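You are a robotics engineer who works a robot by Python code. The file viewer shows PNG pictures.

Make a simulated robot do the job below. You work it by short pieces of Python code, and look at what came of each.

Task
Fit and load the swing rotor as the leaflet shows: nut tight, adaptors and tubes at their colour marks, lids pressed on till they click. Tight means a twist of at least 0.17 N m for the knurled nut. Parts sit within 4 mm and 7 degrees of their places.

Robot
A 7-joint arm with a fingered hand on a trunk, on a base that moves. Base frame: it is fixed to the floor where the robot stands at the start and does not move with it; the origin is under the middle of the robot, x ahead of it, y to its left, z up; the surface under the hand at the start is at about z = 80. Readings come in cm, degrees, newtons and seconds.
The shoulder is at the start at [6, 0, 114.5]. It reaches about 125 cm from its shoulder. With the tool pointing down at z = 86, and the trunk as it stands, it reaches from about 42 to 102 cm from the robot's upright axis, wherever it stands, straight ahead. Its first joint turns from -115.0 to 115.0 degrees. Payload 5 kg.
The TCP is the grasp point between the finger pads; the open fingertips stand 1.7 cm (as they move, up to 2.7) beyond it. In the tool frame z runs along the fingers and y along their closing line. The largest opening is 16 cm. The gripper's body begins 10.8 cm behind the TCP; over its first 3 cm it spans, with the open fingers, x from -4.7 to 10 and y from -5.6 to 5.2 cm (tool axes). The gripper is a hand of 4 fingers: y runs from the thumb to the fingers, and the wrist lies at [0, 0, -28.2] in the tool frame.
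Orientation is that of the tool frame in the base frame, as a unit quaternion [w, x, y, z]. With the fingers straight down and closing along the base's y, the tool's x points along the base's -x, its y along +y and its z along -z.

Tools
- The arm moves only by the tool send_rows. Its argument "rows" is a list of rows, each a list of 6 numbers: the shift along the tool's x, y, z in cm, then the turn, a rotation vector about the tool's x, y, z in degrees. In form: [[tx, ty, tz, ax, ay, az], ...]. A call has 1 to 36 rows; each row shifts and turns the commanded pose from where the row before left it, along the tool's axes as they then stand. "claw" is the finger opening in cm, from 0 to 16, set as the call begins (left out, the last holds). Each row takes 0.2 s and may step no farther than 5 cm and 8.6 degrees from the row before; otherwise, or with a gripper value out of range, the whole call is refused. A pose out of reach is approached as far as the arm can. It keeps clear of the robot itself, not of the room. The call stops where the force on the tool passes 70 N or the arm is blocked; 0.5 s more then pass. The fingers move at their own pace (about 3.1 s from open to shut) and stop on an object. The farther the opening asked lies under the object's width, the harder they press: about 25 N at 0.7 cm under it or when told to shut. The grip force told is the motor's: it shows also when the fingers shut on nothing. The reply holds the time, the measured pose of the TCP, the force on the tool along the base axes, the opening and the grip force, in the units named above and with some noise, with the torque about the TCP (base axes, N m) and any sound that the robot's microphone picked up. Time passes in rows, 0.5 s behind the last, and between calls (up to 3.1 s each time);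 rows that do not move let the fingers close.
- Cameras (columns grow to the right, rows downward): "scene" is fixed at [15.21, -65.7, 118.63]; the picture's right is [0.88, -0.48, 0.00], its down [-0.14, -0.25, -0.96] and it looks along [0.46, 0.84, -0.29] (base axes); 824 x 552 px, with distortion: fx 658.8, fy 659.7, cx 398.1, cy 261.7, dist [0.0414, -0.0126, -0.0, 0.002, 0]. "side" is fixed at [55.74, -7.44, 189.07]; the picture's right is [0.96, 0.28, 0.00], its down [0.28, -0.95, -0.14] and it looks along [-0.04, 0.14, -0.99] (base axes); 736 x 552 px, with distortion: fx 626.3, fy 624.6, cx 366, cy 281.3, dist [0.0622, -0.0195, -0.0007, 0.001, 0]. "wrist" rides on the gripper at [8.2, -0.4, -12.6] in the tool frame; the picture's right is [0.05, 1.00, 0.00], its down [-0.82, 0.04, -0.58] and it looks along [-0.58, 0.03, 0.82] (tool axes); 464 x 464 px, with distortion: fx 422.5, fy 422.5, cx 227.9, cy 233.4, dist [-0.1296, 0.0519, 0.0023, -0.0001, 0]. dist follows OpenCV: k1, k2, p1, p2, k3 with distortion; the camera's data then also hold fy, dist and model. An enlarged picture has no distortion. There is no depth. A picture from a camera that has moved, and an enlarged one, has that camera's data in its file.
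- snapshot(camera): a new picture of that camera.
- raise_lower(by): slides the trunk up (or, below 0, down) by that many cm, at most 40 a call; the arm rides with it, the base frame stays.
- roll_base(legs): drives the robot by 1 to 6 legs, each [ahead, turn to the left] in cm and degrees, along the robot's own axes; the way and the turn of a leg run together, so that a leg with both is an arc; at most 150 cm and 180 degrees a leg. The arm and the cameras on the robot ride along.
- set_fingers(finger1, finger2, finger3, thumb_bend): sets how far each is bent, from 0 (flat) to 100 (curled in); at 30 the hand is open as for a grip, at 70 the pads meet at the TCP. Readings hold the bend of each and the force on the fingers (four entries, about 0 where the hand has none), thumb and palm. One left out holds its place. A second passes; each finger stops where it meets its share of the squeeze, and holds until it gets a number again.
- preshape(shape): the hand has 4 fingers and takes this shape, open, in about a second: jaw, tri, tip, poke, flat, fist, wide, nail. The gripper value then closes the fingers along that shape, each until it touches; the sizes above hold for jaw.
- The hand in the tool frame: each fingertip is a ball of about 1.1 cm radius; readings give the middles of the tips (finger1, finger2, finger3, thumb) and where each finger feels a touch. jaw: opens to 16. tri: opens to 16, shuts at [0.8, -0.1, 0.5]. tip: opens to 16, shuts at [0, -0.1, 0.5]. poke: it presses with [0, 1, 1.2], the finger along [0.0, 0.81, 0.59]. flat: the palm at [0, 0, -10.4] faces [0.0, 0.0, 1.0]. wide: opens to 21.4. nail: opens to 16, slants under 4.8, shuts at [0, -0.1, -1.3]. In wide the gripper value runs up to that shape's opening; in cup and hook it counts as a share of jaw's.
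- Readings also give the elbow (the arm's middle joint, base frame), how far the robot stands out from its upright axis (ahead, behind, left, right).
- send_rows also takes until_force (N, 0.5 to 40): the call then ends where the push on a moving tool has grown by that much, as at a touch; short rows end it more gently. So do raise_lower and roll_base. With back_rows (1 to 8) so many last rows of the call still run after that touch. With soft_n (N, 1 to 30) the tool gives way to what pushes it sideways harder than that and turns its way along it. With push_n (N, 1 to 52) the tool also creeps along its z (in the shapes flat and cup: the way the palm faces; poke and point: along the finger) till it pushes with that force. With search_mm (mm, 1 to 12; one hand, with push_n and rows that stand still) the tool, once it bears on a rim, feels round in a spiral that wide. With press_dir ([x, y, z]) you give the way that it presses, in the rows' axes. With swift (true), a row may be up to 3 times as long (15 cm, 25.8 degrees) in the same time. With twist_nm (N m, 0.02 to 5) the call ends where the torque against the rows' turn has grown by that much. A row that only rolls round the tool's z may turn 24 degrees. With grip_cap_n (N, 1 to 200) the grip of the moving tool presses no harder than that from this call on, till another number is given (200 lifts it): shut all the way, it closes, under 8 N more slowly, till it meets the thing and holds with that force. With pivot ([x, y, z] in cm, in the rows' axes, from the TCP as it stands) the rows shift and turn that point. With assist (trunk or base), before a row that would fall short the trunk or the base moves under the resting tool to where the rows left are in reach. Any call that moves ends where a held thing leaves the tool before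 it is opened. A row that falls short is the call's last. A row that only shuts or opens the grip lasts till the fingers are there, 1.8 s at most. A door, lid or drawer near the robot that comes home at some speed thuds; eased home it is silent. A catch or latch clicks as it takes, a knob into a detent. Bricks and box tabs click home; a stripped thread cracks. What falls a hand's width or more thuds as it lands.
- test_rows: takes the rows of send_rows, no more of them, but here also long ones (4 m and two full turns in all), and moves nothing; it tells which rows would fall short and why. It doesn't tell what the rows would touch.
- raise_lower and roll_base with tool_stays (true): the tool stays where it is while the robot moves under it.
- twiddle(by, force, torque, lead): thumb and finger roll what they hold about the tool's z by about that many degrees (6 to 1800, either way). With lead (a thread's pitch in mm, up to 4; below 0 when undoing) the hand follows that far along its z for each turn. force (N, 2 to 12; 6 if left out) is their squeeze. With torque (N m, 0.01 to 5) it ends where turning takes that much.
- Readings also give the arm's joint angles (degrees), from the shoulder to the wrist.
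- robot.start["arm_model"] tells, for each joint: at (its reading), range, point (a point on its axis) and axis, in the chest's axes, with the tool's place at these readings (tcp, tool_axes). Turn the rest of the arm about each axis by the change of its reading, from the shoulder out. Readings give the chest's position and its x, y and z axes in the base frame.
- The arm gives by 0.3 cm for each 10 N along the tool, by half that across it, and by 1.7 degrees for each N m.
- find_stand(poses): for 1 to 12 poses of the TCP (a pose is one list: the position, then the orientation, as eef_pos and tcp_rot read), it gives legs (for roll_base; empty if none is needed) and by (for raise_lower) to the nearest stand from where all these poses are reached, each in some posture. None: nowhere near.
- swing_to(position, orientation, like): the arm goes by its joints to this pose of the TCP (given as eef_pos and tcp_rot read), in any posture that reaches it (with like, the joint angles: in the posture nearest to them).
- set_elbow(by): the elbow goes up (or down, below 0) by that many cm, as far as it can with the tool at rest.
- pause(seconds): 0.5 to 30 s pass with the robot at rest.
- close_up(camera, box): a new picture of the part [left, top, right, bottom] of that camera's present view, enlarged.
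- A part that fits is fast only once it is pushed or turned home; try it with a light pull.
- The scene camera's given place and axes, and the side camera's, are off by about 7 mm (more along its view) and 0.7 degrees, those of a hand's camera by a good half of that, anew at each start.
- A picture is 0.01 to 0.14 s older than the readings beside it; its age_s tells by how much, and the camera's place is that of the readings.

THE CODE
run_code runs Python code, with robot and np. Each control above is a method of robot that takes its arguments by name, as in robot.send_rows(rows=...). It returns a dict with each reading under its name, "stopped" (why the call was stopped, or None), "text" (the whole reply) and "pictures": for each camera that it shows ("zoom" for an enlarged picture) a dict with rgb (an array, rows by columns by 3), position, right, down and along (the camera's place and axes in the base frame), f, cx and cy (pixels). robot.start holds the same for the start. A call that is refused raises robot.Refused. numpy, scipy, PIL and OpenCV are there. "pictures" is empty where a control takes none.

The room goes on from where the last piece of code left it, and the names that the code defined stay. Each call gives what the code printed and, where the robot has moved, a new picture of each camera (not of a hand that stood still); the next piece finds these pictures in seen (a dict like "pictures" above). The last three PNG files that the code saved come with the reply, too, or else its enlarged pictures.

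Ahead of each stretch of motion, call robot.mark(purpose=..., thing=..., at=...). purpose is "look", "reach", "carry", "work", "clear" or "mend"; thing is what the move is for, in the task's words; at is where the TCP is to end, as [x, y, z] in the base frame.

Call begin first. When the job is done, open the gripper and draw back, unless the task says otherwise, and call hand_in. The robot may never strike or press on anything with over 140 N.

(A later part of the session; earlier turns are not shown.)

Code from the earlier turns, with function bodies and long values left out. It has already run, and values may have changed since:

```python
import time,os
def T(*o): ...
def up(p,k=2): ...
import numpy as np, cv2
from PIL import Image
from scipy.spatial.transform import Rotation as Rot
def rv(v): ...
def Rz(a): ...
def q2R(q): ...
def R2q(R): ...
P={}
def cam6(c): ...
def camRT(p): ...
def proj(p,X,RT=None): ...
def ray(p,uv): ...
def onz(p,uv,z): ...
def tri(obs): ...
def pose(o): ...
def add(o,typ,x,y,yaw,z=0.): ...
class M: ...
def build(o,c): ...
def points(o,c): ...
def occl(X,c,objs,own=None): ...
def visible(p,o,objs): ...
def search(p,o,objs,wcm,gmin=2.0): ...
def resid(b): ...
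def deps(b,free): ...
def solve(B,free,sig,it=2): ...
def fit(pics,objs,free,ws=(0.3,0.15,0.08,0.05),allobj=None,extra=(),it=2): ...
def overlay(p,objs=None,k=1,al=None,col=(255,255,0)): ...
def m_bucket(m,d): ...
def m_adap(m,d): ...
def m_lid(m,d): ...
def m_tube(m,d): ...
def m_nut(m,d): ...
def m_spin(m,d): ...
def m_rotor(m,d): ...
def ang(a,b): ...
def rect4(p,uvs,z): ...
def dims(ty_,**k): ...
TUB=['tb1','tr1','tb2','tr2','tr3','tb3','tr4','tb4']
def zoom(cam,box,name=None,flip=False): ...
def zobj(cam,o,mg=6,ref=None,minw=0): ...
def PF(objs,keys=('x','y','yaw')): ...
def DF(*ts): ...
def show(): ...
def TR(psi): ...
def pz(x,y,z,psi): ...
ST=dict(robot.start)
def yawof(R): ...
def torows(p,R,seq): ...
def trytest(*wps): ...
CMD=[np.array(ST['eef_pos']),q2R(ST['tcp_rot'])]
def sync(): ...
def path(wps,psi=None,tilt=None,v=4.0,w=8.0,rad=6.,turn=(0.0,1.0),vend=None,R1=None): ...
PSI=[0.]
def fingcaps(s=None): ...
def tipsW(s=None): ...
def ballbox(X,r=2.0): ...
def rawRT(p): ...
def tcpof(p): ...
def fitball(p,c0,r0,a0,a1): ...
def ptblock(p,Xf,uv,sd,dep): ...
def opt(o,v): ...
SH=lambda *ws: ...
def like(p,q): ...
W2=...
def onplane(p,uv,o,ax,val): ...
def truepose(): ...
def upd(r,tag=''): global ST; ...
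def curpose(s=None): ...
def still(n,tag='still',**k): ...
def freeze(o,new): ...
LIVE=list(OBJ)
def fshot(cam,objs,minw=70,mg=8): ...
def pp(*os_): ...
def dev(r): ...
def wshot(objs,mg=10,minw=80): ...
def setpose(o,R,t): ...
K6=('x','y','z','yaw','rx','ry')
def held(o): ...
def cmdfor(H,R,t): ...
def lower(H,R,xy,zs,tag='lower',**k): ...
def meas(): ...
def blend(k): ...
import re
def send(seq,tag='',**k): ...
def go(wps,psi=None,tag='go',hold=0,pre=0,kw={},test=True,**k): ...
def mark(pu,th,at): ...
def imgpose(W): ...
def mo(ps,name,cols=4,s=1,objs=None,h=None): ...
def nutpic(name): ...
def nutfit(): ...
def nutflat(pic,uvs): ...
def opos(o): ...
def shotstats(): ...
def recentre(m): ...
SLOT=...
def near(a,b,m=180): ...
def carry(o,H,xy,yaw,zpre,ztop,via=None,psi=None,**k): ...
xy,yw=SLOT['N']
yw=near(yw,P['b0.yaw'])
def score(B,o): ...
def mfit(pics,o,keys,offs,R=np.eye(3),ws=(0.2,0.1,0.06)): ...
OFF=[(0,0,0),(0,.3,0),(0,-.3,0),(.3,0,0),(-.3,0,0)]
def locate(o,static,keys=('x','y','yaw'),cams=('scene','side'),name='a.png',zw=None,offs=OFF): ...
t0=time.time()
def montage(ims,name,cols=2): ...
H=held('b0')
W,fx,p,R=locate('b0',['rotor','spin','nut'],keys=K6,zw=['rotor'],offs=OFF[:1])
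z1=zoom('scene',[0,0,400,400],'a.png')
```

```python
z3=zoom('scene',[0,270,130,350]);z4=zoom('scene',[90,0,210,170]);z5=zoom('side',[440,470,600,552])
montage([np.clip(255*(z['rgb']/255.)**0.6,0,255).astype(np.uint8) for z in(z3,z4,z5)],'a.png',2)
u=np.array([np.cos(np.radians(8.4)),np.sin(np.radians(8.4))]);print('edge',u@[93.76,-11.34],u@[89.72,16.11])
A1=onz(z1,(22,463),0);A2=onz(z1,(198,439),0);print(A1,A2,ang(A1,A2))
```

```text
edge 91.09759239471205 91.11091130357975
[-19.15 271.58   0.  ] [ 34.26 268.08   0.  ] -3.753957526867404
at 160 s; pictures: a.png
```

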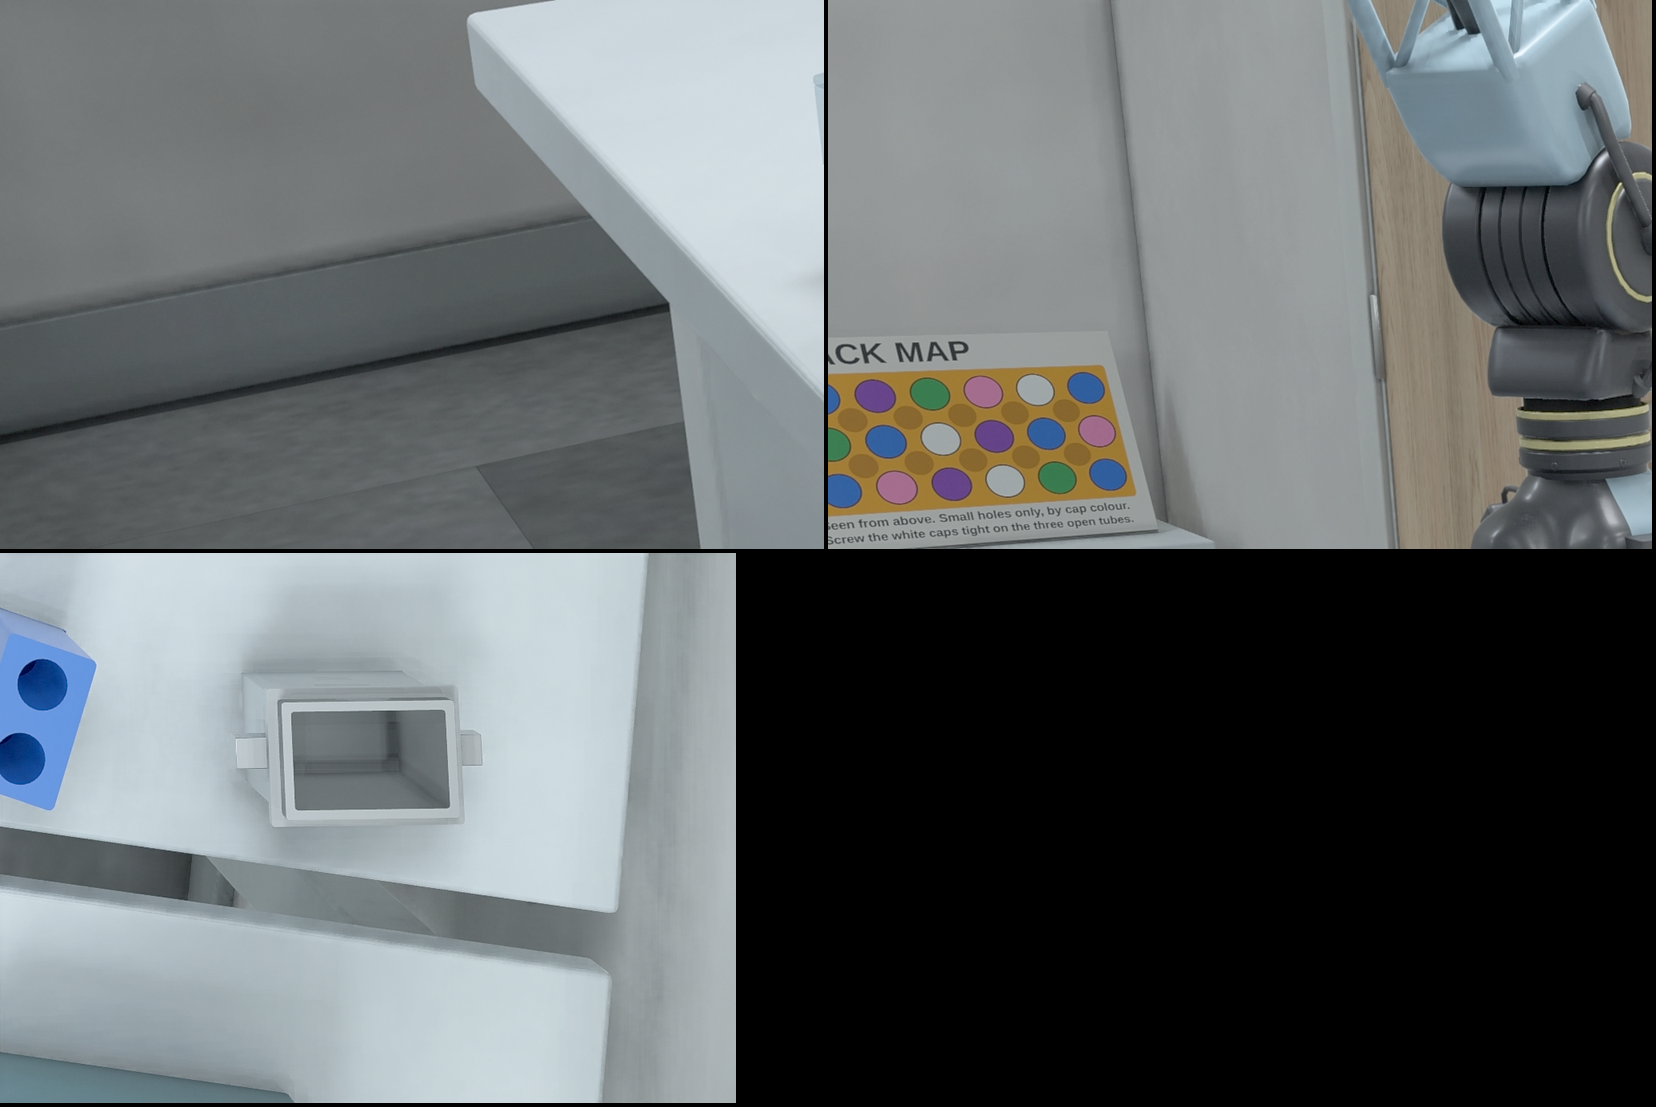

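```python
A1=onz(z3,(0,440),0);A2=onz(z3,(666,306),0);print(A1,A2,ang(A1,A2))
t,d=ray(z3,(0,326));v=np.array([-u[1],u[0]]);print('skirting top',t+d*(v@A1[:2]-v@t[:2])/(v@d[:2]))
t,d=ray(z4,(310,270));C=t+d*(v@A1[:2]+1-v@t[:2])/(v@d[:2]);print('corner',C,u@C[:2])
X=onz(z5,(191,327),0);print('skirting foot',X,u@X[:2]);X=onz(z5,(234,340),10);print(u@X[:2])
for o in('b3','l3'): print(o,u@opos(o)[:2])
```

```text
[ -9.83 269.15   0.  ] [ 34.56 276.05   0.  ] 8.843761392493638
skirting top [ -8.65 269.32   8.38]
corner [ 52.94 279.43 110.44] 93.18963412212543
skirting foot [ 98.43 -35.68   0.  ] 92.16411994098561
92.71480164159057
b3 80.04880361762665
l3 86.12542566345202
at 160 s; pictures: none, as the robot has not moved
```

```python
CMD[0],CMD[1]=p,R
c=CMD[0].copy();mark('clear','bucket',c+[0,0,8])
upd(robot.set_fingers(finger2=41,thumb_bend=46),'release');print(ST['fingertips'],ST['bend'])
def reach(o,g,psi,ztop,pre=3.0,thing='',via=None,**k):
    c=CMD[0].copy();mark('reach',thing,g)
    k.setdefault('turn',(0.15,0.85));k.setdefault('rad',5)
    return go([(c[0],c[1],ztop)]+[(a,b,ztop) for a,b in(via or [])]+[(g[0],g[1],ztop),g+[0,0,pre]],psi,hold=1,**k)
def seated(o,keys=K6,cams=('scene','side')):
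    fx=[p for c in cams for p in fshot(c,[o])]
    B,sd=fit(fx,[o],PF([o],keys),ws=(0.15,0.08,0.05));pp(o);print('   inliers',[(b['p']['cam'],b['nv'],int((abs(resid(b))<0.04).sum())) for b in B]);return fx
def tubes_near(): return [t for t in TUB]
g=opos('b1')+[0,0,5.7];ps=near(P['b1.yaw']-90,-114)
reach('b1',g,ps,98,3.3,'bucket',v=4.5)
fx0=seated('b0')
W,fx,p,R=locate('b1',['aR2','b2'])
mo(fx0,'b.png',2,h=450)
```

```text
release t 160.7 pos [44.91 32.86 88.27] psi -81.9 tilt [ 0.63 -1.79] F [0.0, -0.2, -0.3] M [0.02, -0.01, 0.01] gap 17.81 grip 0.1 ff [0.1, 0.1, 0.0, 0.0, 0.1, 0.0]  
   > mean force: [-0.12, -0.26, 0.53]
[[2.95, 12.85, -1.83], [-0.07, 6.91, 0.52], [-2.99, 12.71, -1.69], [0.03, -6.1, 0.37]] [0.0, 41.0, 0.0, 45.0]
go[19] t 164.6 pos [ 39.2  -19.68  88.87] psi -114.2 tilt [-0.16  0.3 ] F [0.1, 0.3, -0.3] M [0.0, -0.01, 0.04] gap 17.82 grip 0.2 ff [0.0, 0.0, 0.0, 0.0, 0.0, 0.0]  
    err [-0.05 -0.14 -0.04] [-0.17  0.29 -0.03]
b0 [45.9  32.93  3.    8.27 -0.   -0.01]
   inliers [('scene', 70, 68), ('side', 119, 111)]
   scores [178, 117, 107, 96, 94]
b1 [ 39.32 -19.44   0.   -24.25   0.     0.  ]
   inliers [('wrist', 118, 110), ('wrist', 118, 105), ('scene', 137, 125), ('side', 73, 9)] shot [-0.04 -0.17 -0.05  0.06 -0.02 -0.01]
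   tcp [ 39.22 -19.49  88.8 ] cmd err [-0.08 -0.   -0.1 ] [-0.03  0.18 -0.1 ] obj in tool [0.12 0.1  8.88]
at 165 s; pictures: scene, wrist, side, a.png, b.png
```

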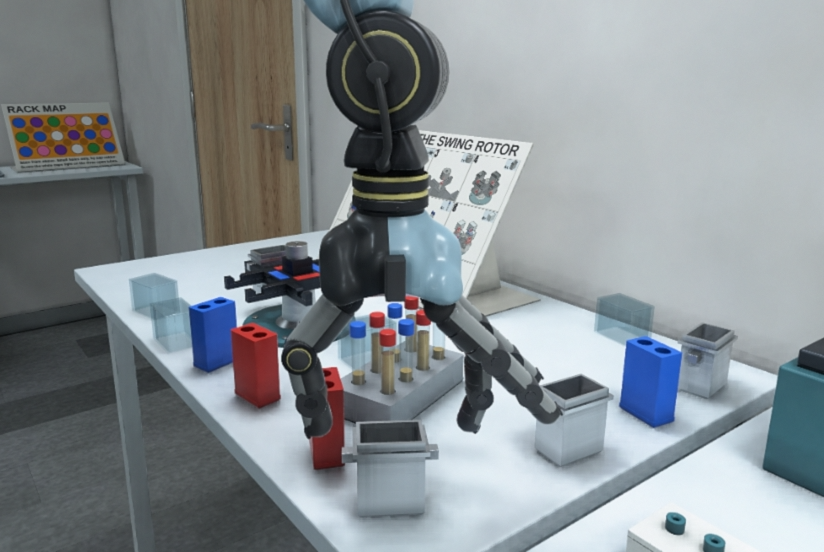

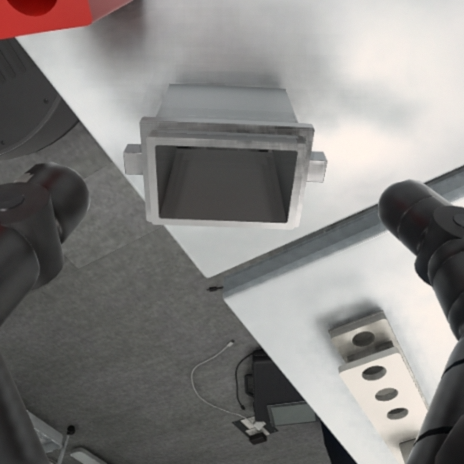

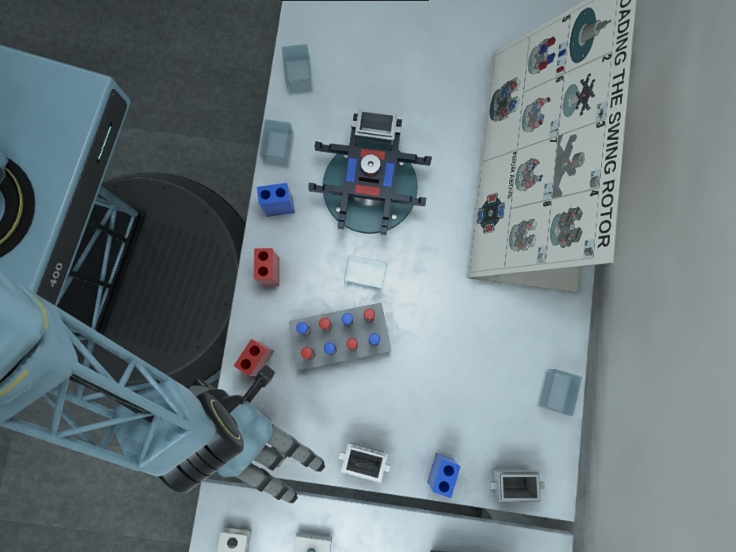

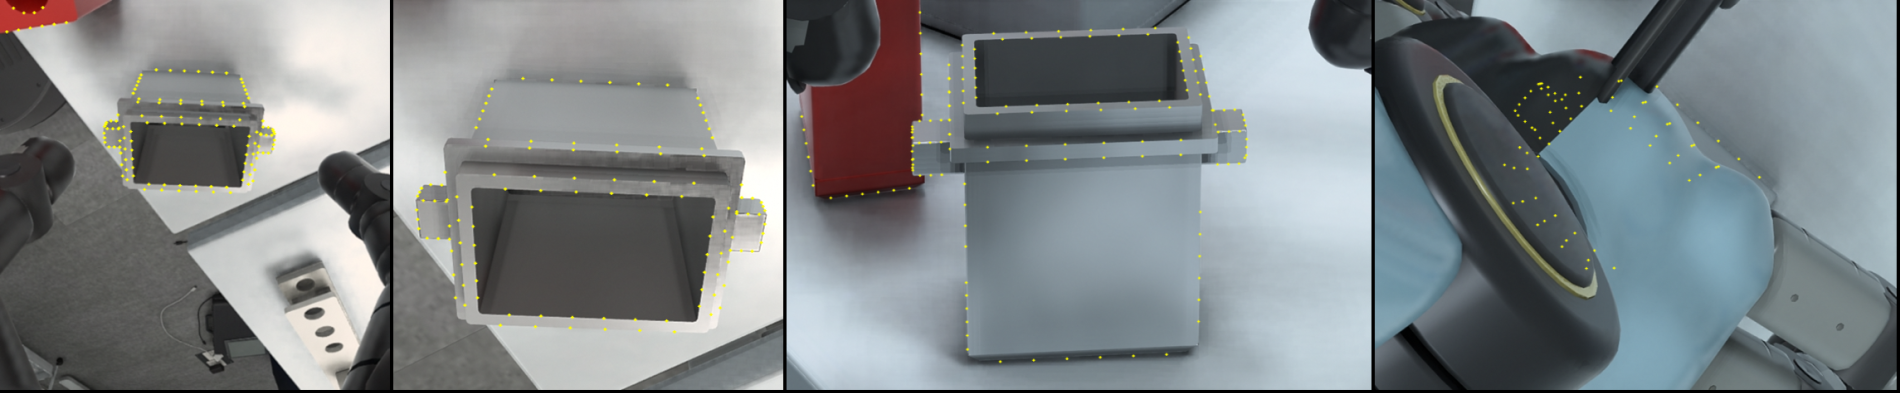

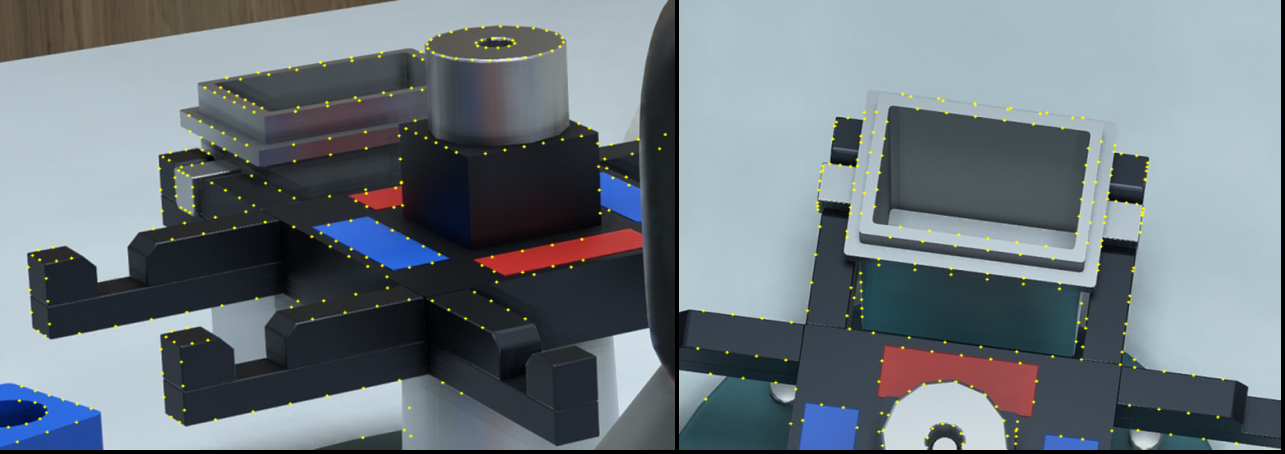

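```python
def armcaps():
    p,R=curpose();z=R[:,2];w=p-28.2*z;e=np.array(ST['elbow']);sh=np.array(ST['chest position'])+[6,0,0]
    return [(p-15*z,p-17*z,5.8),(p-20*z,w,4.2),(w,w,6.5),(w,e,6.0),(e,sh,8.5)]
def fshot(cam,objs,minw=70,mg=8):
    out=[zobj(cam,o,mg,minw=minw) for o in objs];out=[p for p in out if p is not None]
    for p in out: p['objs']=list(LIVE);p['caps']=fingcaps()+armcaps()
    return out
def settle(o,static,g,ps,v=0.6,f=5,keys=('x','y','yaw')):
    """guarded last stretch to the grasp, then check that the thing is still where it was"""
    t0=opos(o).copy();r=go([g],ps,v=v,kw=dict(until_force=f),test=False)
    W,fx,p,R=locate(o,static,keys=keys,cams=('scene',),offs=OFF[:1],name='a.png');CMD[0],CMD[1]=p,R
    B=[search(W[1],o,LIVE,0.06)];ok=B[0] is not None and (abs(resid(B[0]))<0.04).sum()>0.6*B[0]['nv']
    if r['stopped'] or not ok or np.linalg.norm(opos(o)-t0)>0.25 or np.linalg.norm(p-g)>0.3: raise RuntimeError('check failed')
    return W,fx
CMD[0],CMD[1]=p,R
g=opos('b1')+[0,0,5.65];ps=near(P['b1.yaw']-90,PSI[0])
settle('b1',['aR2','b2'],g,ps)
upd(robot.set_fingers(finger2=55,thumb_bend=49),'pinch');print(ST['fingertips'],ST['bend'])
W,fx,p,R=locate('b1',['aR2','b2'],cams=('scene',))
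```

```text
go[8] t 166.8 pos [ 39.33 -19.49  85.7 ] psi -114.1 tilt [-0.01 -0.37] F [-0.7, 0.5, 0.5] M [-0.02, -0.02, 0.0] gap 17.82 grip 0.0 ff [0.0, 0.0, 0.0, 0.0, 0.1, 0.0]  
    err [ 0.13 -0.07  0.12] [ 0.04 -0.36  0.18]
   scores [181]
b1 [ 39.32 -19.44   0.   -24.18   0.     0.  ]
   inliers [('wrist', 118, 106), ('wrist', 118, 109), ('scene', 137, 125)] shot [ 0.03 -0.1  -0.04  0.04  0.   -0.01]
   tcp [ 39.41 -19.4   85.67] cmd err [0.04 0.07 0.05] [ 0.01 -0.24  0.12] obj in tool [-0.09 -0.1   5.75]
pinch t 168.0 pos [ 39.35 -19.51  85.73] psi -114.1 tilt [ 0.   -0.36] F [-0.6, 0.3, 0.8] M [-0.01, 0.05, -0.01] gap 17.32 grip 4.2 ff [0.0, 4.3, 0.0, 0.0, 3.9, 0.0]  
   > mean force: [0.07, -0.06, 0.2]
   > touch: [-, [0.03, 3.86, 0.7], -, [-0.02, -4.5, 0.39]]
[[2.95, 12.85, -1.83], [0.0, 4.64, 0.71], [-2.99, 12.71, -1.69], [0.02, -5.63, 0.42]] [0.0, 52.0, 0.0, 48.0]
   scores [101, 59, 53, 32, 29]
b1 [ 39.13 -19.33   0.   -24.28   0.     0.  ]
   inliers [('wrist', 100, 83), ('wrist', 100, 84), ('scene', 111, 82)] shot [ 0.03 -0.13 -0.02  0.04  0.   -0.03]
   tcp [ 39.43 -19.4   85.67] cmd err [ 0.02 -0.    0.  ] [0.02 0.02 0.01] obj in tool [-0.08 -0.33  5.75]
at 168 s; pictures: scene, wrist, side, a.png
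```

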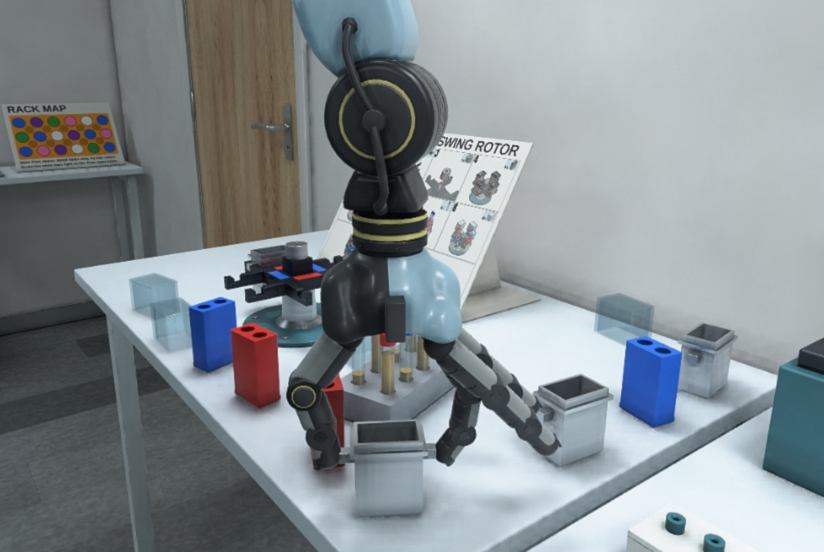

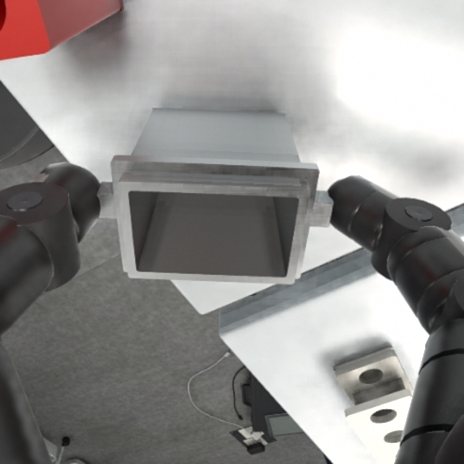

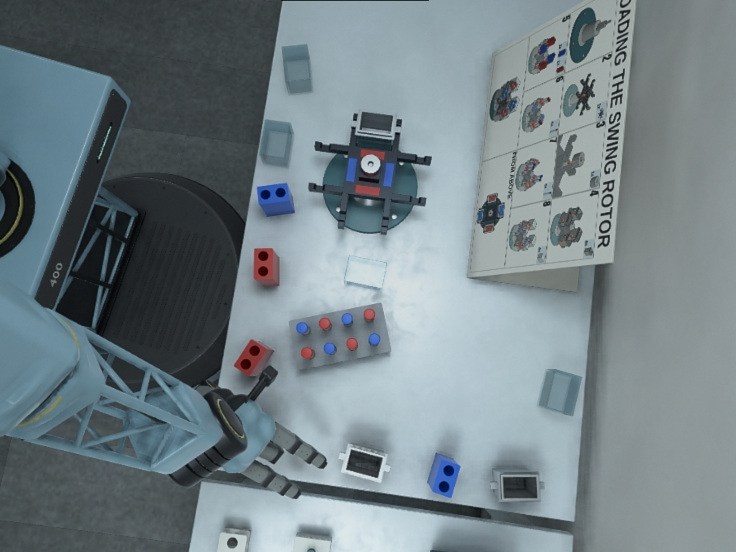

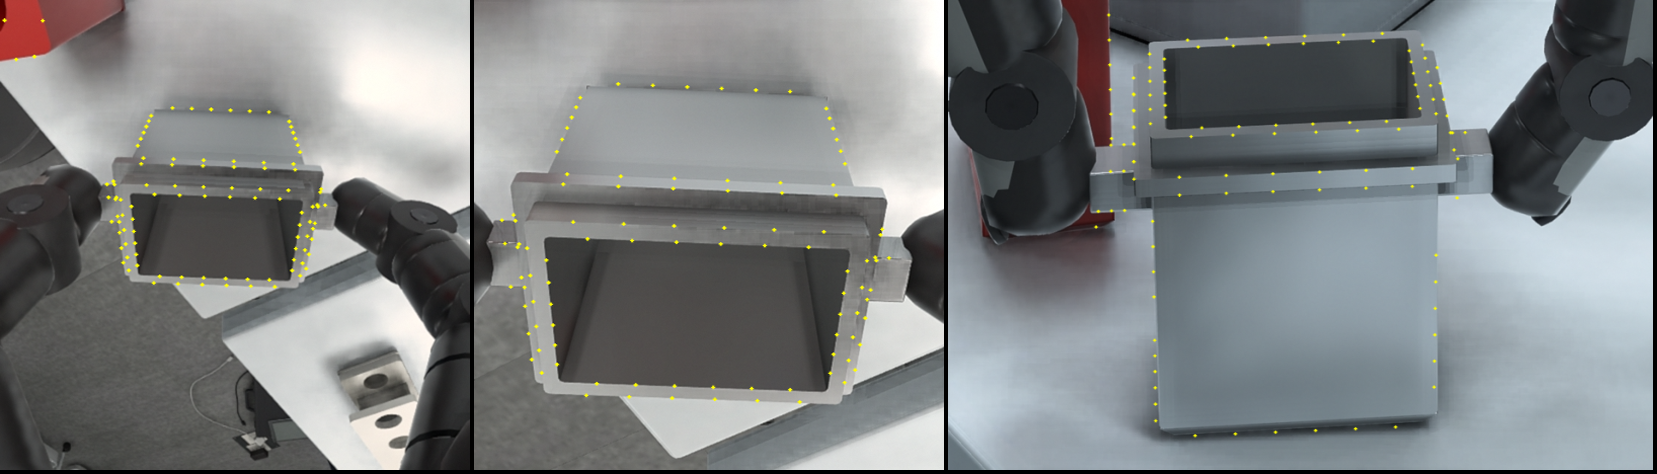

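```python
CMD[0],CMD[1]=p,R
upd(robot.set_fingers(finger2=55,thumb_bend=52),'firm');print(ST['fingertips'],ST['bend'])
def touchy():
    m=re.search(r'touch: (\[.*\])',ST['text']);tt=eval(m.group(1).replace('-,','None,').replace('-]','None]'));return tt
def recentre_obj(o):
    tt=touchy();y=(tt[1][1]+tt[3][1])/2;Ro,to=pose(o);v=CMD[1].T@(to-CMD[0]);v[1]=y;t=CMD[0]+CMD[1]@v;P[o+'.x'],P[o+'.y']=t[:2]
recentre_obj('b1')
W,fx,p,R=locate('b1',['aR2','b2'],cams=('scene',),name=None,offs=OFF[:3]);CMD[0],CMD[1]=p,R
assert ST['finger forces'][1]>6
H=held('b1');xy,yw=SLOT['W'];yw=near(yw,P['b1.yaw']-57);print(yw)
mark('carry','bucket',[xy[0],xy[1],88.5])
carry('b1',H,xy,yw,9.2,12.5,turn=(0.2,0.88),rad=4.5,v=3.5,w=6)
recentre_obj('b1')
W,fx,p,R=locate('b1',['rotor','spin','nut','b0'],keys=K6,zw=['rotor']);print(xy,ST['joint angles'])
```

```text
firm t 168.9 pos [ 39.32 -19.49  85.7 ] psi -114.1 tilt [-0.01 -0.38] F [-1.2, -0.4, 0.4] M [-0.04, 0.01, -0.03] gap 16.37 grip 10.4 ff [0.0, 9.5, 0.0, 0.0, 10.0, 0.1]  
   > mean force: [-0.03, 0.04, 0.28]
   > touch: [-, [0.0, 4.7, 0.68], -, [0.01, -3.72, 0.42]]
[[2.95, 12.85, -1.83], [-0.02, 5.47, 0.74], [-2.99, 12.71, -1.69], [-0.02, -4.65, 0.4]] [0.0, 48.0, 0.0, 53.0]
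   scores [124, 77, 67]
b1 [ 39.91 -19.68   0.   -24.12   0.     0.  ]
   inliers [('wrist', 90, 73), ('wrist', 90, 84), ('scene', 110, 100)] shot [ 0.03 -0.12 -0.03  0.03  0.01  0.01]
   tcp [ 39.4  -19.39  85.66] cmd err [-0.03  0.01 -0.01] [-0.03 -0.05 -0.02] obj in tool [-0.07  0.55  5.75]
-81.66758128832578
go[20] t 173.0 pos [39.15 24.54 94.84] psi -171.8 tilt [-0.38  0.12] F [-0.2, -0.2, -1.2] M [0.0, 0.03, 0.01] gap 16.3 grip 9.4 ff [0.0, 9.5, 0.0, 0.0, 9.4, 0.1]  
   > touch: [-, [-0.01, 4.8, 0.76], -, [-0.03, -3.57, 0.4]]
    err [ 0.06  0.07 -0.06] [-0.03  0.33 -0.13]
   scores [105, 72, 69, 66, 60]
b1 [ 39.35  23.98   9.13 -81.86   0.52  -0.26]
   inliers [('wrist', 92, 75), ('wrist', 92, 84), ('wrist', 92, 74), ('scene', 66, 53)] shot [-0.01 -0.11 -0.06  0.06 -0.04  0.09]
   tcp [39.28 24.58 94.81] cmd err [ 0.08  0.08 -0.02] [-0.04  0.15 -0.18] obj in tool [-0.01  0.57  5.77]
[39.2  23.89] [-43.2, 19.8, -14.1, 129.5, 8.4, 31.7, 104.6]
at 173 s; pictures: scene, wrist, side, a.png
```

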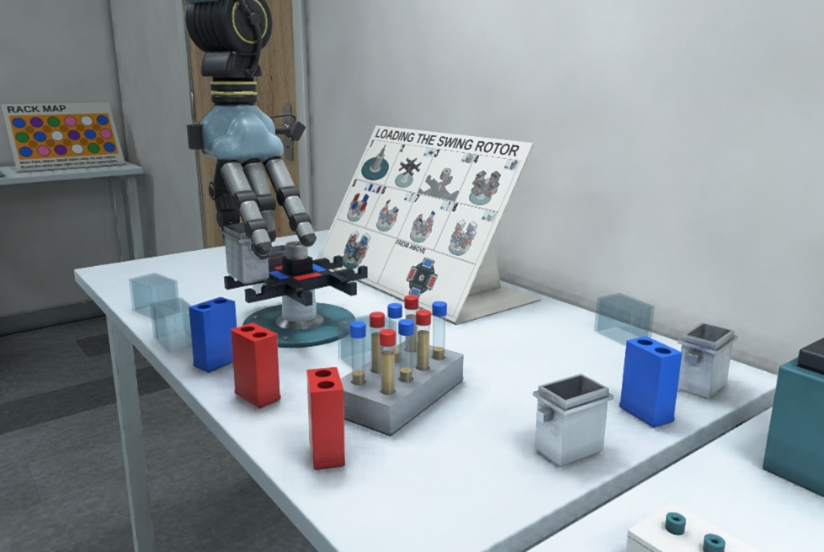

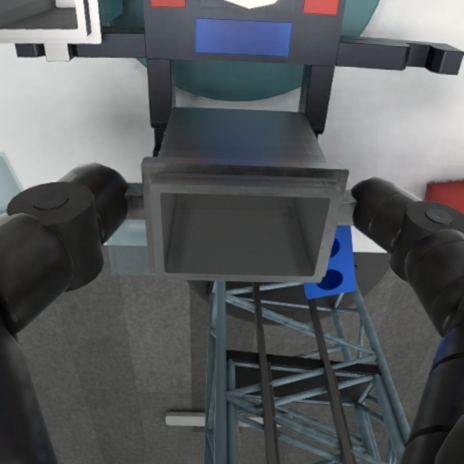

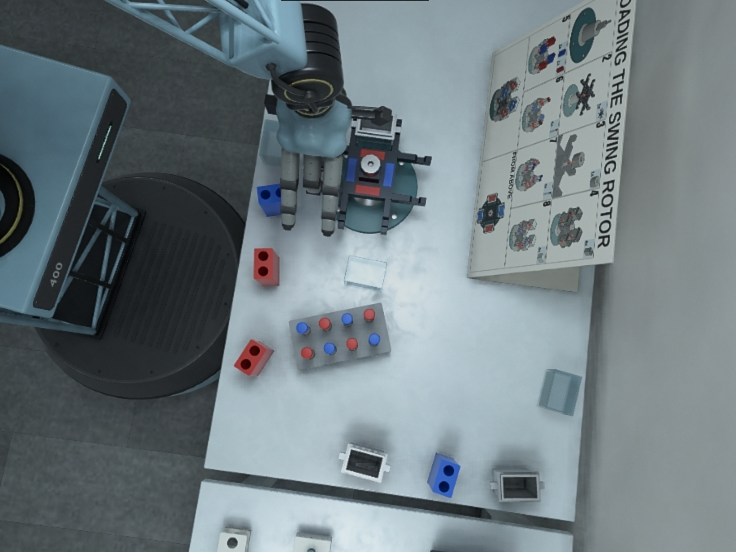

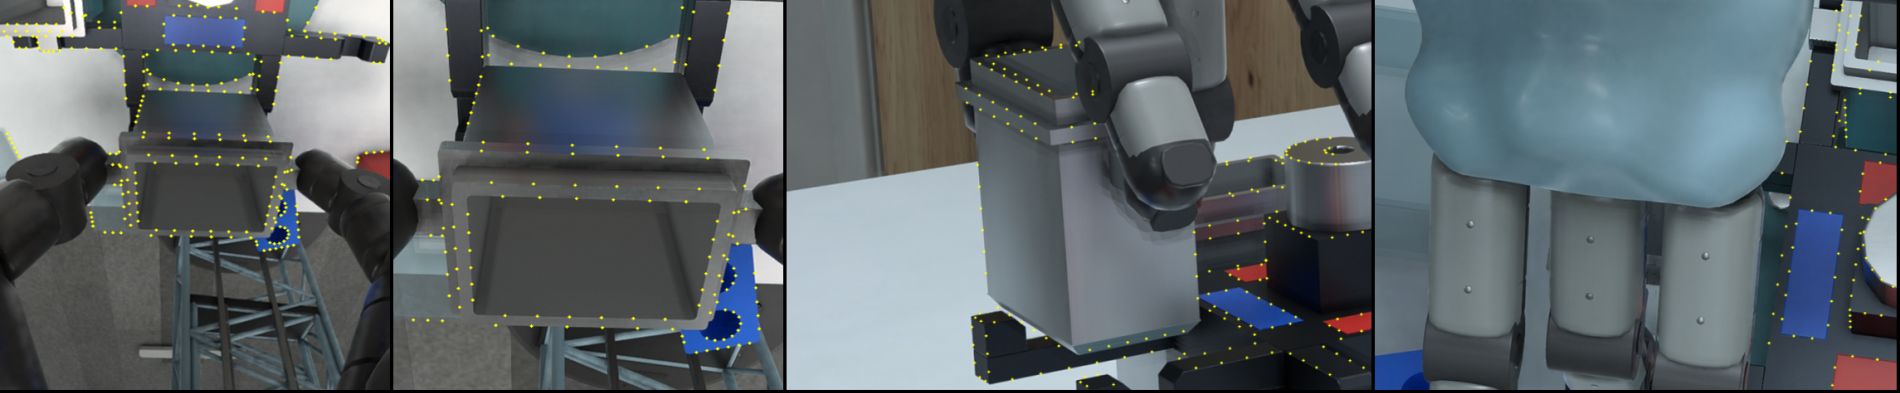

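```python
def seat_bucket(o,static):
    H=held(o)
    r=lower(H,Rz(yw),xy,[9.1,8.85]+list(np.arange(8.4,3.3,-0.5))+[3.15,3.0,2.85,2.7],until_force=4)
    setpose(o,CMD[1]@H[0],CMD[0]+CMD[1]@H[1])
    W,fx,p,R=locate(o,static,keys=K6,zw=['rotor'],offs=OFF[:1]);print(xy);CMD[0],CMD[1]=p,R
    return W,fx
CMD[0],CMD[1]=p,R
W,fx=seat_bucket('b1',['rotor','spin','nut','b0'])
```

```text
lower t 176.7 pos [39.07 24.38 88.72] psi -171.8 tilt [-0.91  0.16] F [0.6, 0.2, 2.4] M [-0.04, 0.01, -0.01] gap 16.31 grip 10.1 ff [0.0, 9.6, 0.0, 0.0, 9.8, 0.0]  
   > touch: [-, [0.08, 4.87, 0.66], -, [0.0, -3.54, 0.45]]
    err [-0.02 -0.1   0.29] [ 0.04 -0.15 -0.13]
   scores [50]
b1 [ 39.11  23.85   2.98 -81.85  -0.11   0.22]
   inliers [('wrist', 85, 72), ('wrist', 85, 82), ('wrist', 85, 79), ('scene', 55, 30)] shot [-0.14 -0.1   0.03  0.03 -0.03 -0.01]
   tcp [39.11 24.54 88.63] cmd err [-0.04  0.04  0.13] [ 0.01 -0.12 -0.13] obj in tool [-0.07  0.6   5.74]
[39.2  23.89]
at 177 s; pictures: scene, wrist, side, a.png
```

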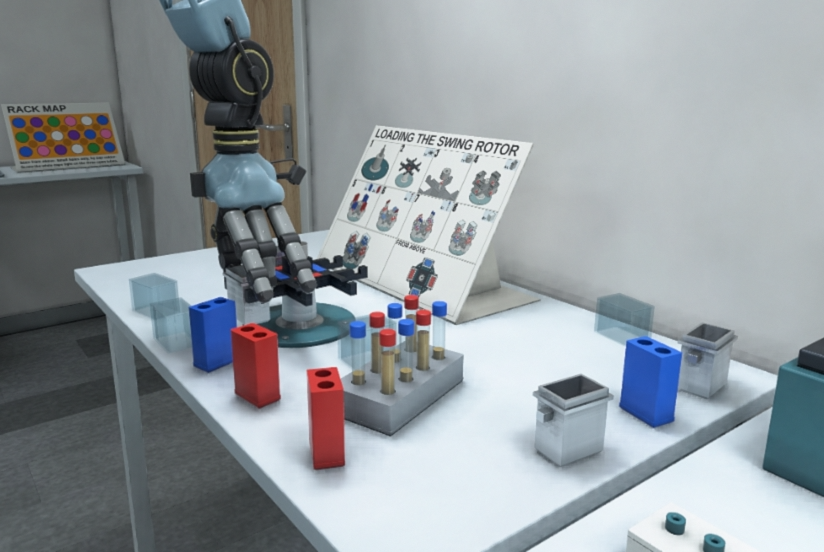

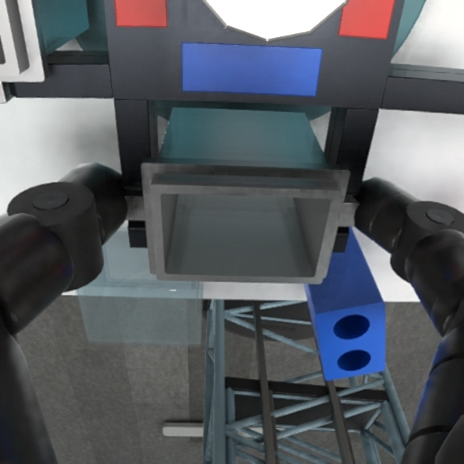

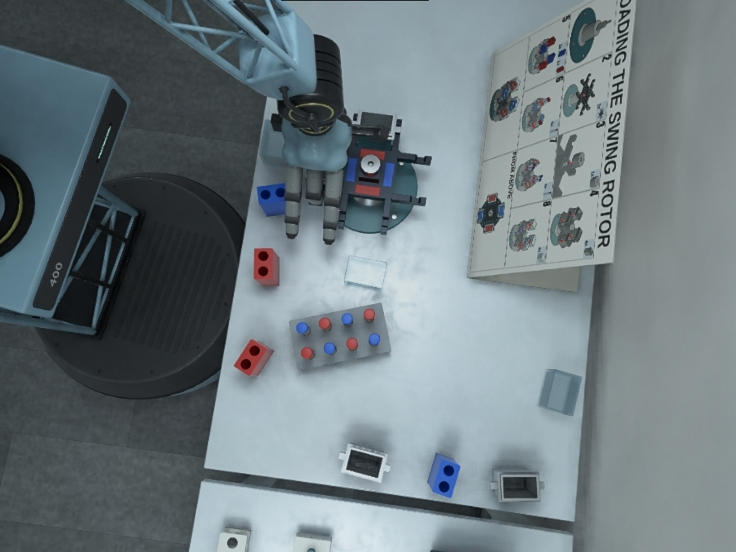

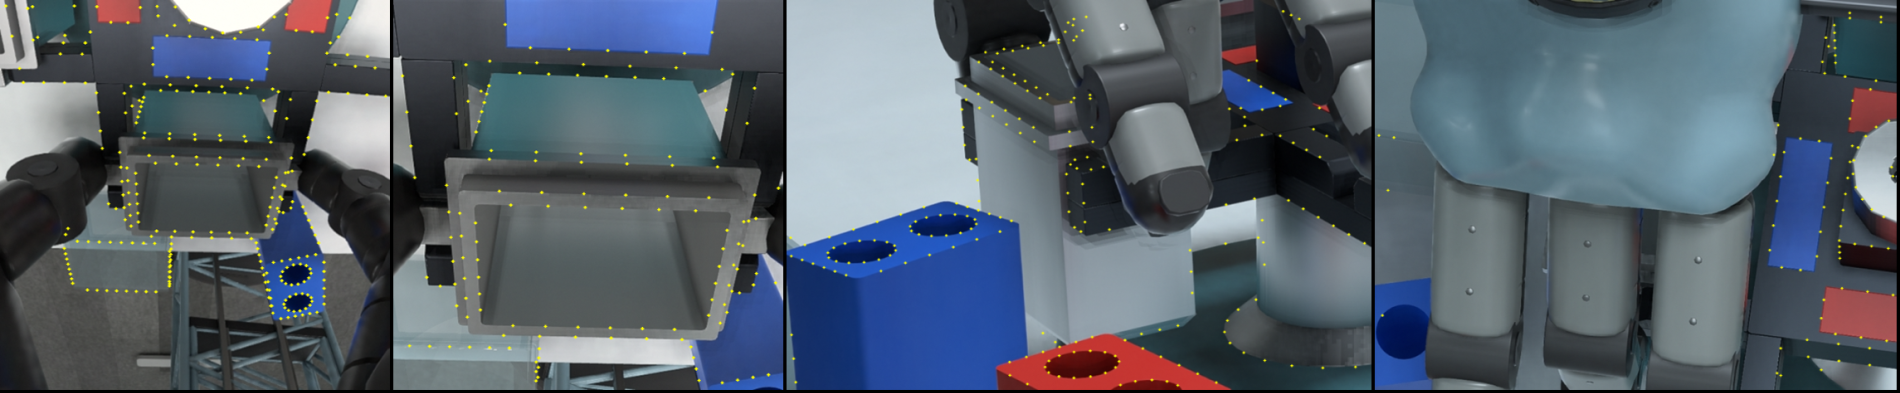

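```python
c=CMD[0].copy();mark('clear','bucket',c+[0,0,8])
upd(robot.set_fingers(finger2=42,thumb_bend=46),'release');print(ST['fingertips'],ST['bend'])
g=opos('b2')+[0,0,5.65];ps=near(P['b2.yaw']-90,-90)
reach('b2',g,ps,98.5,3.3,'bucket',v=4.5,kw=dict(claw=10.4));print(ST['fingertips'],ST['bend'])
fx0=seated('b1')
W,fx,p,R=locate('b2',['aB2','b3']);CMD[0],CMD[1]=p,R
mo(fx0,'b.png',2,h=450)
```

```text
release t 177.8 pos [39.03 24.5  88.55] psi -171.7 tilt [-0.83  0.18] F [-0.8, 0.3, 0.2] M [0.02, 0.02, -0.01] gap 17.82 grip 0.0 ff [0.0, 0.1, 0.1, 0.0, 0.0, 0.0]  
   > mean force: [-0.02, -0.03, 0.64]
[[2.95, 12.85, -1.83], [0.02, 6.76, 0.59], [-2.99, 12.71, -1.69], [-0.02, -6.14, 0.42]] [0.0, 42.0, 0.0, 44.0]
go[19] t 182.0 pos [ 59.47 -20.42  88.56] psi -88.3 tilt [0.14 0.05] F [0.1, -1.2, 0.2] M [0.02, 0.01, 0.0] gap 10.36 grip 0.0 ff [0.0, 0.0, 0.1, 0.0, 0.0, 0.0]  
    err [ 0.26 -0.06 -0.3 ] [0.07 0.03 0.18]
[[2.96, 6.23, 0.57], [0.04, 6.17, 0.57], [-3.02, 6.27, 0.62], [0.04, -6.42, 0.39]] [44.0, 44.0, 44.0, 44.0]
b1 [ 39.16  23.86   3.   -81.87  -0.02  -0.03]
   inliers [('scene', 100, 87), ('side', 114, 109)]
   scores [166, 106, 95, 91, 85]
b2 [ 59.29 -20.41   0.     1.5    0.     0.  ]
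   inliers [('wrist', 118, 100), ('wrist', 118, 99), ('scene', 109, 96)] shot [ 0.    0.02  0.01 -0.01 -0.   -0.  ]
   tcp [ 59.47 -20.45  88.56] cmd err [ 0.08 -0.02 -0.18] [0.11 0.05 0.06] obj in tool [ 0.03 -0.17  8.65]
at 182 s; pictures: scene, wrist, side, a.png, b.png
```

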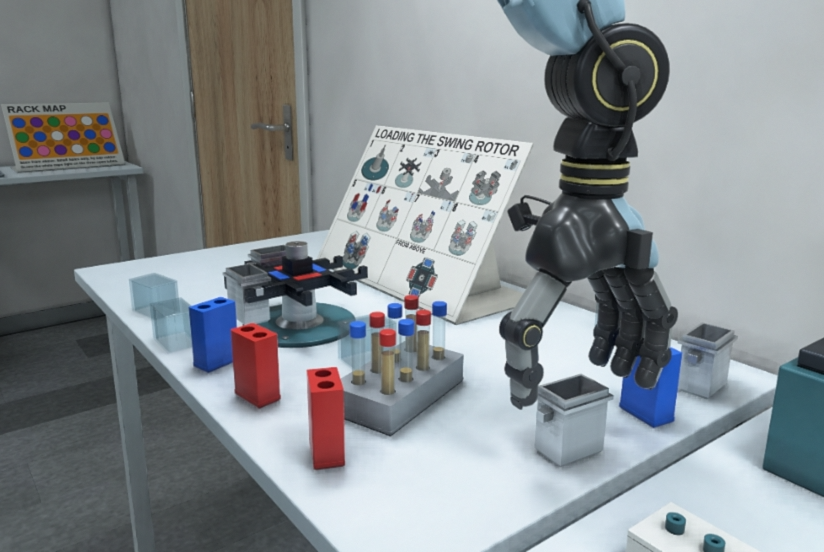

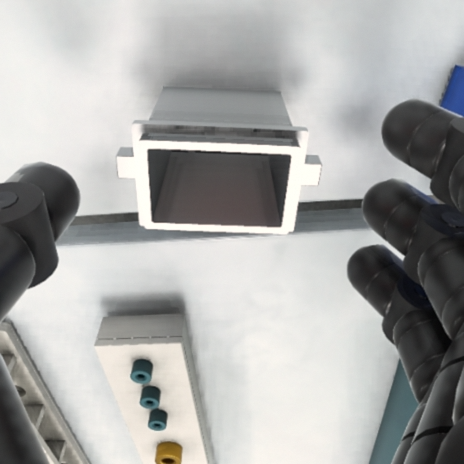

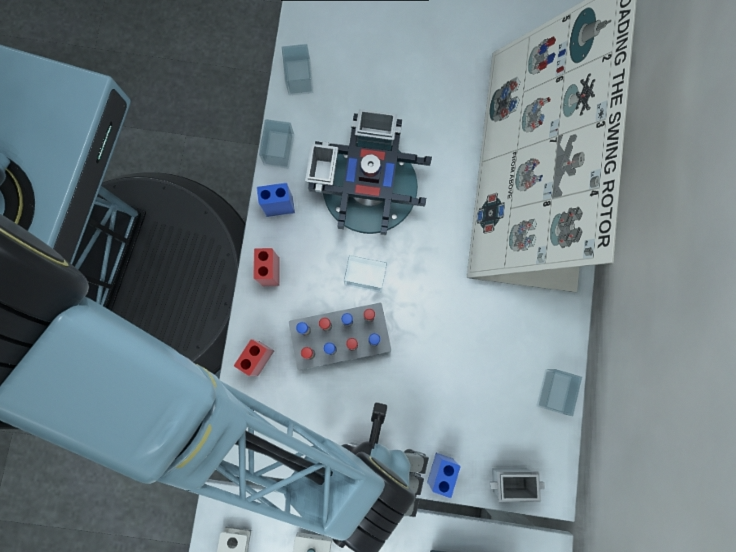

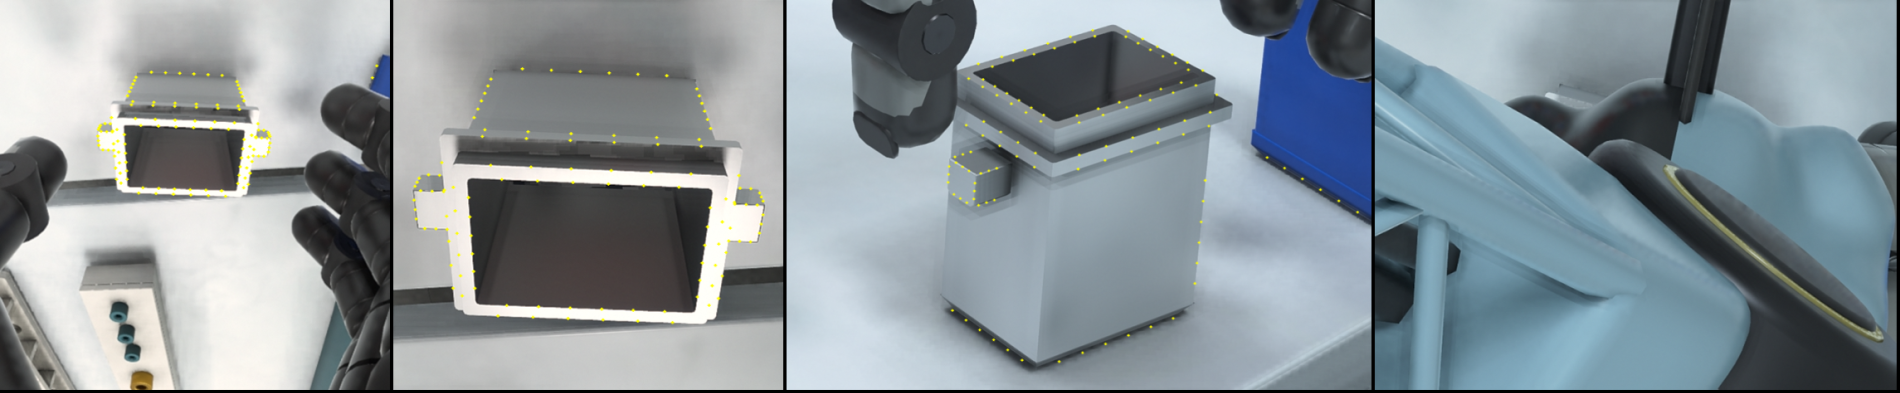

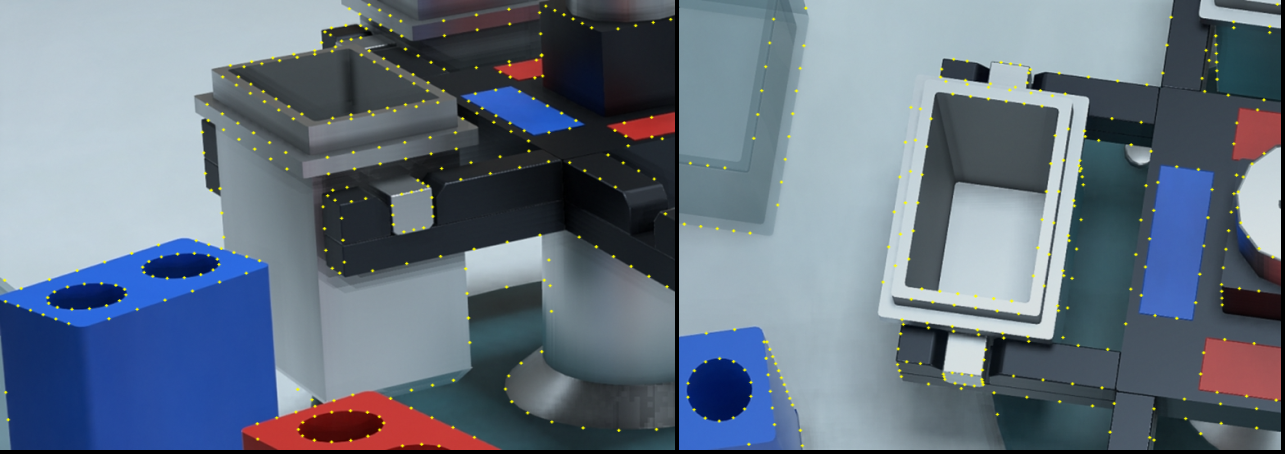

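```python
def pick_bucket(o,static):
    g=opos(o)+[0,0,5.62];ps=near(P[o+'.yaw']-90,PSI[0])
    settle(o,static,g,ps)
    upd(robot.set_fingers(finger2=55,thumb_bend=51.5),'pinch');print(ST['fingertips'],ST['bend'])
    recentre_obj(o)
    W,fx,p,R=locate(o,static,cams=('scene',),offs=OFF[:3]);CMD[0],CMD[1]=p,R
    assert ST['finger forces'][1]>6 and ST['finger forces'][4]>6
    return held(o)
H=pick_bucket('b2',['aB2','b3'])
xy,yw=SLOT['S'];yw=near(yw,P['b2.yaw'])
mark('carry','bucket',[xy[0],xy[1],88.5])
carry('b2',H,xy,yw,9.2,13,turn=(0.2,0.88),rad=5,v=3.5,w=6)
upd(robot.set_fingers(finger1=0,finger3=0),'side fingers out');print(ST['fingertips'],ST['bend'])
recentre_obj('b2')
W,fx,p,R=locate('b2',['rotor','spin','nut','b0','b1'],keys=K6,zw=['rotor']);print(xy,ST['joint angles']);CMD[0],CMD[1]=p,R
```

```text
go[8] t 184.1 pos [ 59.43 -20.43  85.59] psi -88.3 tilt [0.1  0.01] F [0.3, -0.6, 0.2] M [-0.01, 0.0, -0.01] gap 10.36 grip 0.0 ff [0.0, 0.0, 0.0, 0.0, 0.1, 0.1]  
    err [0.21 0.   0.05] [0.05 0.01 0.17]
   scores [173]
b2 [ 59.29 -20.41   0.     1.53   0.     0.  ]
   inliers [('wrist', 118, 92), ('wrist', 118, 107), ('scene', 107, 95)] shot [ 0.01  0.   -0.03 -0.   -0.   -0.01]
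   tcp [ 59.44 -20.42  85.61] cmd err [ 0.06 -0.01  0.05] [0.08 0.02 0.15] obj in tool [-0.   -0.14  5.69]
pinch t 185.3 pos [ 59.42 -20.43  85.59] psi -88.3 tilt [ 0.1  -0.01] F [-0.9, 0.0, -0.1] M [0.02, -0.01, -0.02] gap 10.06 grip 8.0 ff [0.0, 7.7, 0.0, 0.0, 7.9, 0.0]  
   > mean force: [0.05, -0.18, 0.05]
   > touch: [-, [0.04, 4.55, 0.78], -, [-0.03, -3.92, 0.52]]
[[2.96, 6.23, 0.57], [0.01, 5.28, 0.66], [-3.02, 6.27, 0.62], [0.06, -4.86, 0.29]] [44.0, 49.0, 44.0, 51.0]
   scores [82, 62, 54]
b2 [ 59.75 -20.36   0.     2.12   0.     0.  ]
   inliers [('wrist', 96, 74), ('wrist', 96, 77), ('scene', 90, 54)] shot [ 0.02 -0.06 -0.01  0.02  0.03  0.02]
   tcp [ 59.44 -20.37  85.56] cmd err [ 0.    0.05 -0.05] [ 0.03 -0.06 -0.01] obj in tool [-0.01  0.3   5.64]
go[19] t 189.4 pos [47.86 17.11 94.48] psi -82.2 tilt [0.01 0.2 ] F [-0.3, -0.4, -0.9] M [-0.02, -0.03, 0.0] gap 9.96 grip 8.0 ff [0.1, 8.0, 0.0, 0.0, 8.1, 0.1]  
   > touch: [-, [0.0, 4.61, 0.72], -, [-0.04, -3.87, 0.52]]
    err [-0.08 -0.02 -0.24] [-0.17  0.24 -0.09]
side fingers out t 190.7 pos [47.89 17.09 94.48] psi -82.2 tilt [0.03 0.19] F [0.3, -0.4, -1.4] M [0.03, 0.0, -0.04] gap 13.18 grip 6.7 ff [0.1, 6.7, 0.1, 0.0, 6.7, 0.0]  
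   > mean force: [-0.01, 0.21, -1.54]
   > touch: [-, [0.02, 4.24, 0.71], -, [-0.05, -4.24, 0.38]]
[[3.11, 9.07, -0.04], [0.11, 4.96, 0.69], [-3.09, 9.2, -0.02], [-0.02, -5.36, 0.39]] [30.0, 50.0, 30.0, 46.0]
   scores [150, 110, 90, 85, 64]
b2 [47.81 17.08  9.03  7.64 -0.02  1.1 ]
   inliers [('wrist', 98, 80), ('wrist', 98, 90), ('wrist', 98, 83), ('scene', 97, 87), ('side', 23, 5)] shot [ 0.02  0.09 -0.09  0.    0.01 -0.02]
   tcp [47.91 17.07 94.61] cmd err [-0.03 -0.01 -0.06] [-0.03  0.12 -0.07] obj in tool [ 0.01 -0.08  5.66]
[48.28 17.13] [-16.4, 23.3, 2.8, 123.0, -1.8, 34.0, 12.7]
at 191 s; pictures: scene, wrist, side, a.png
```

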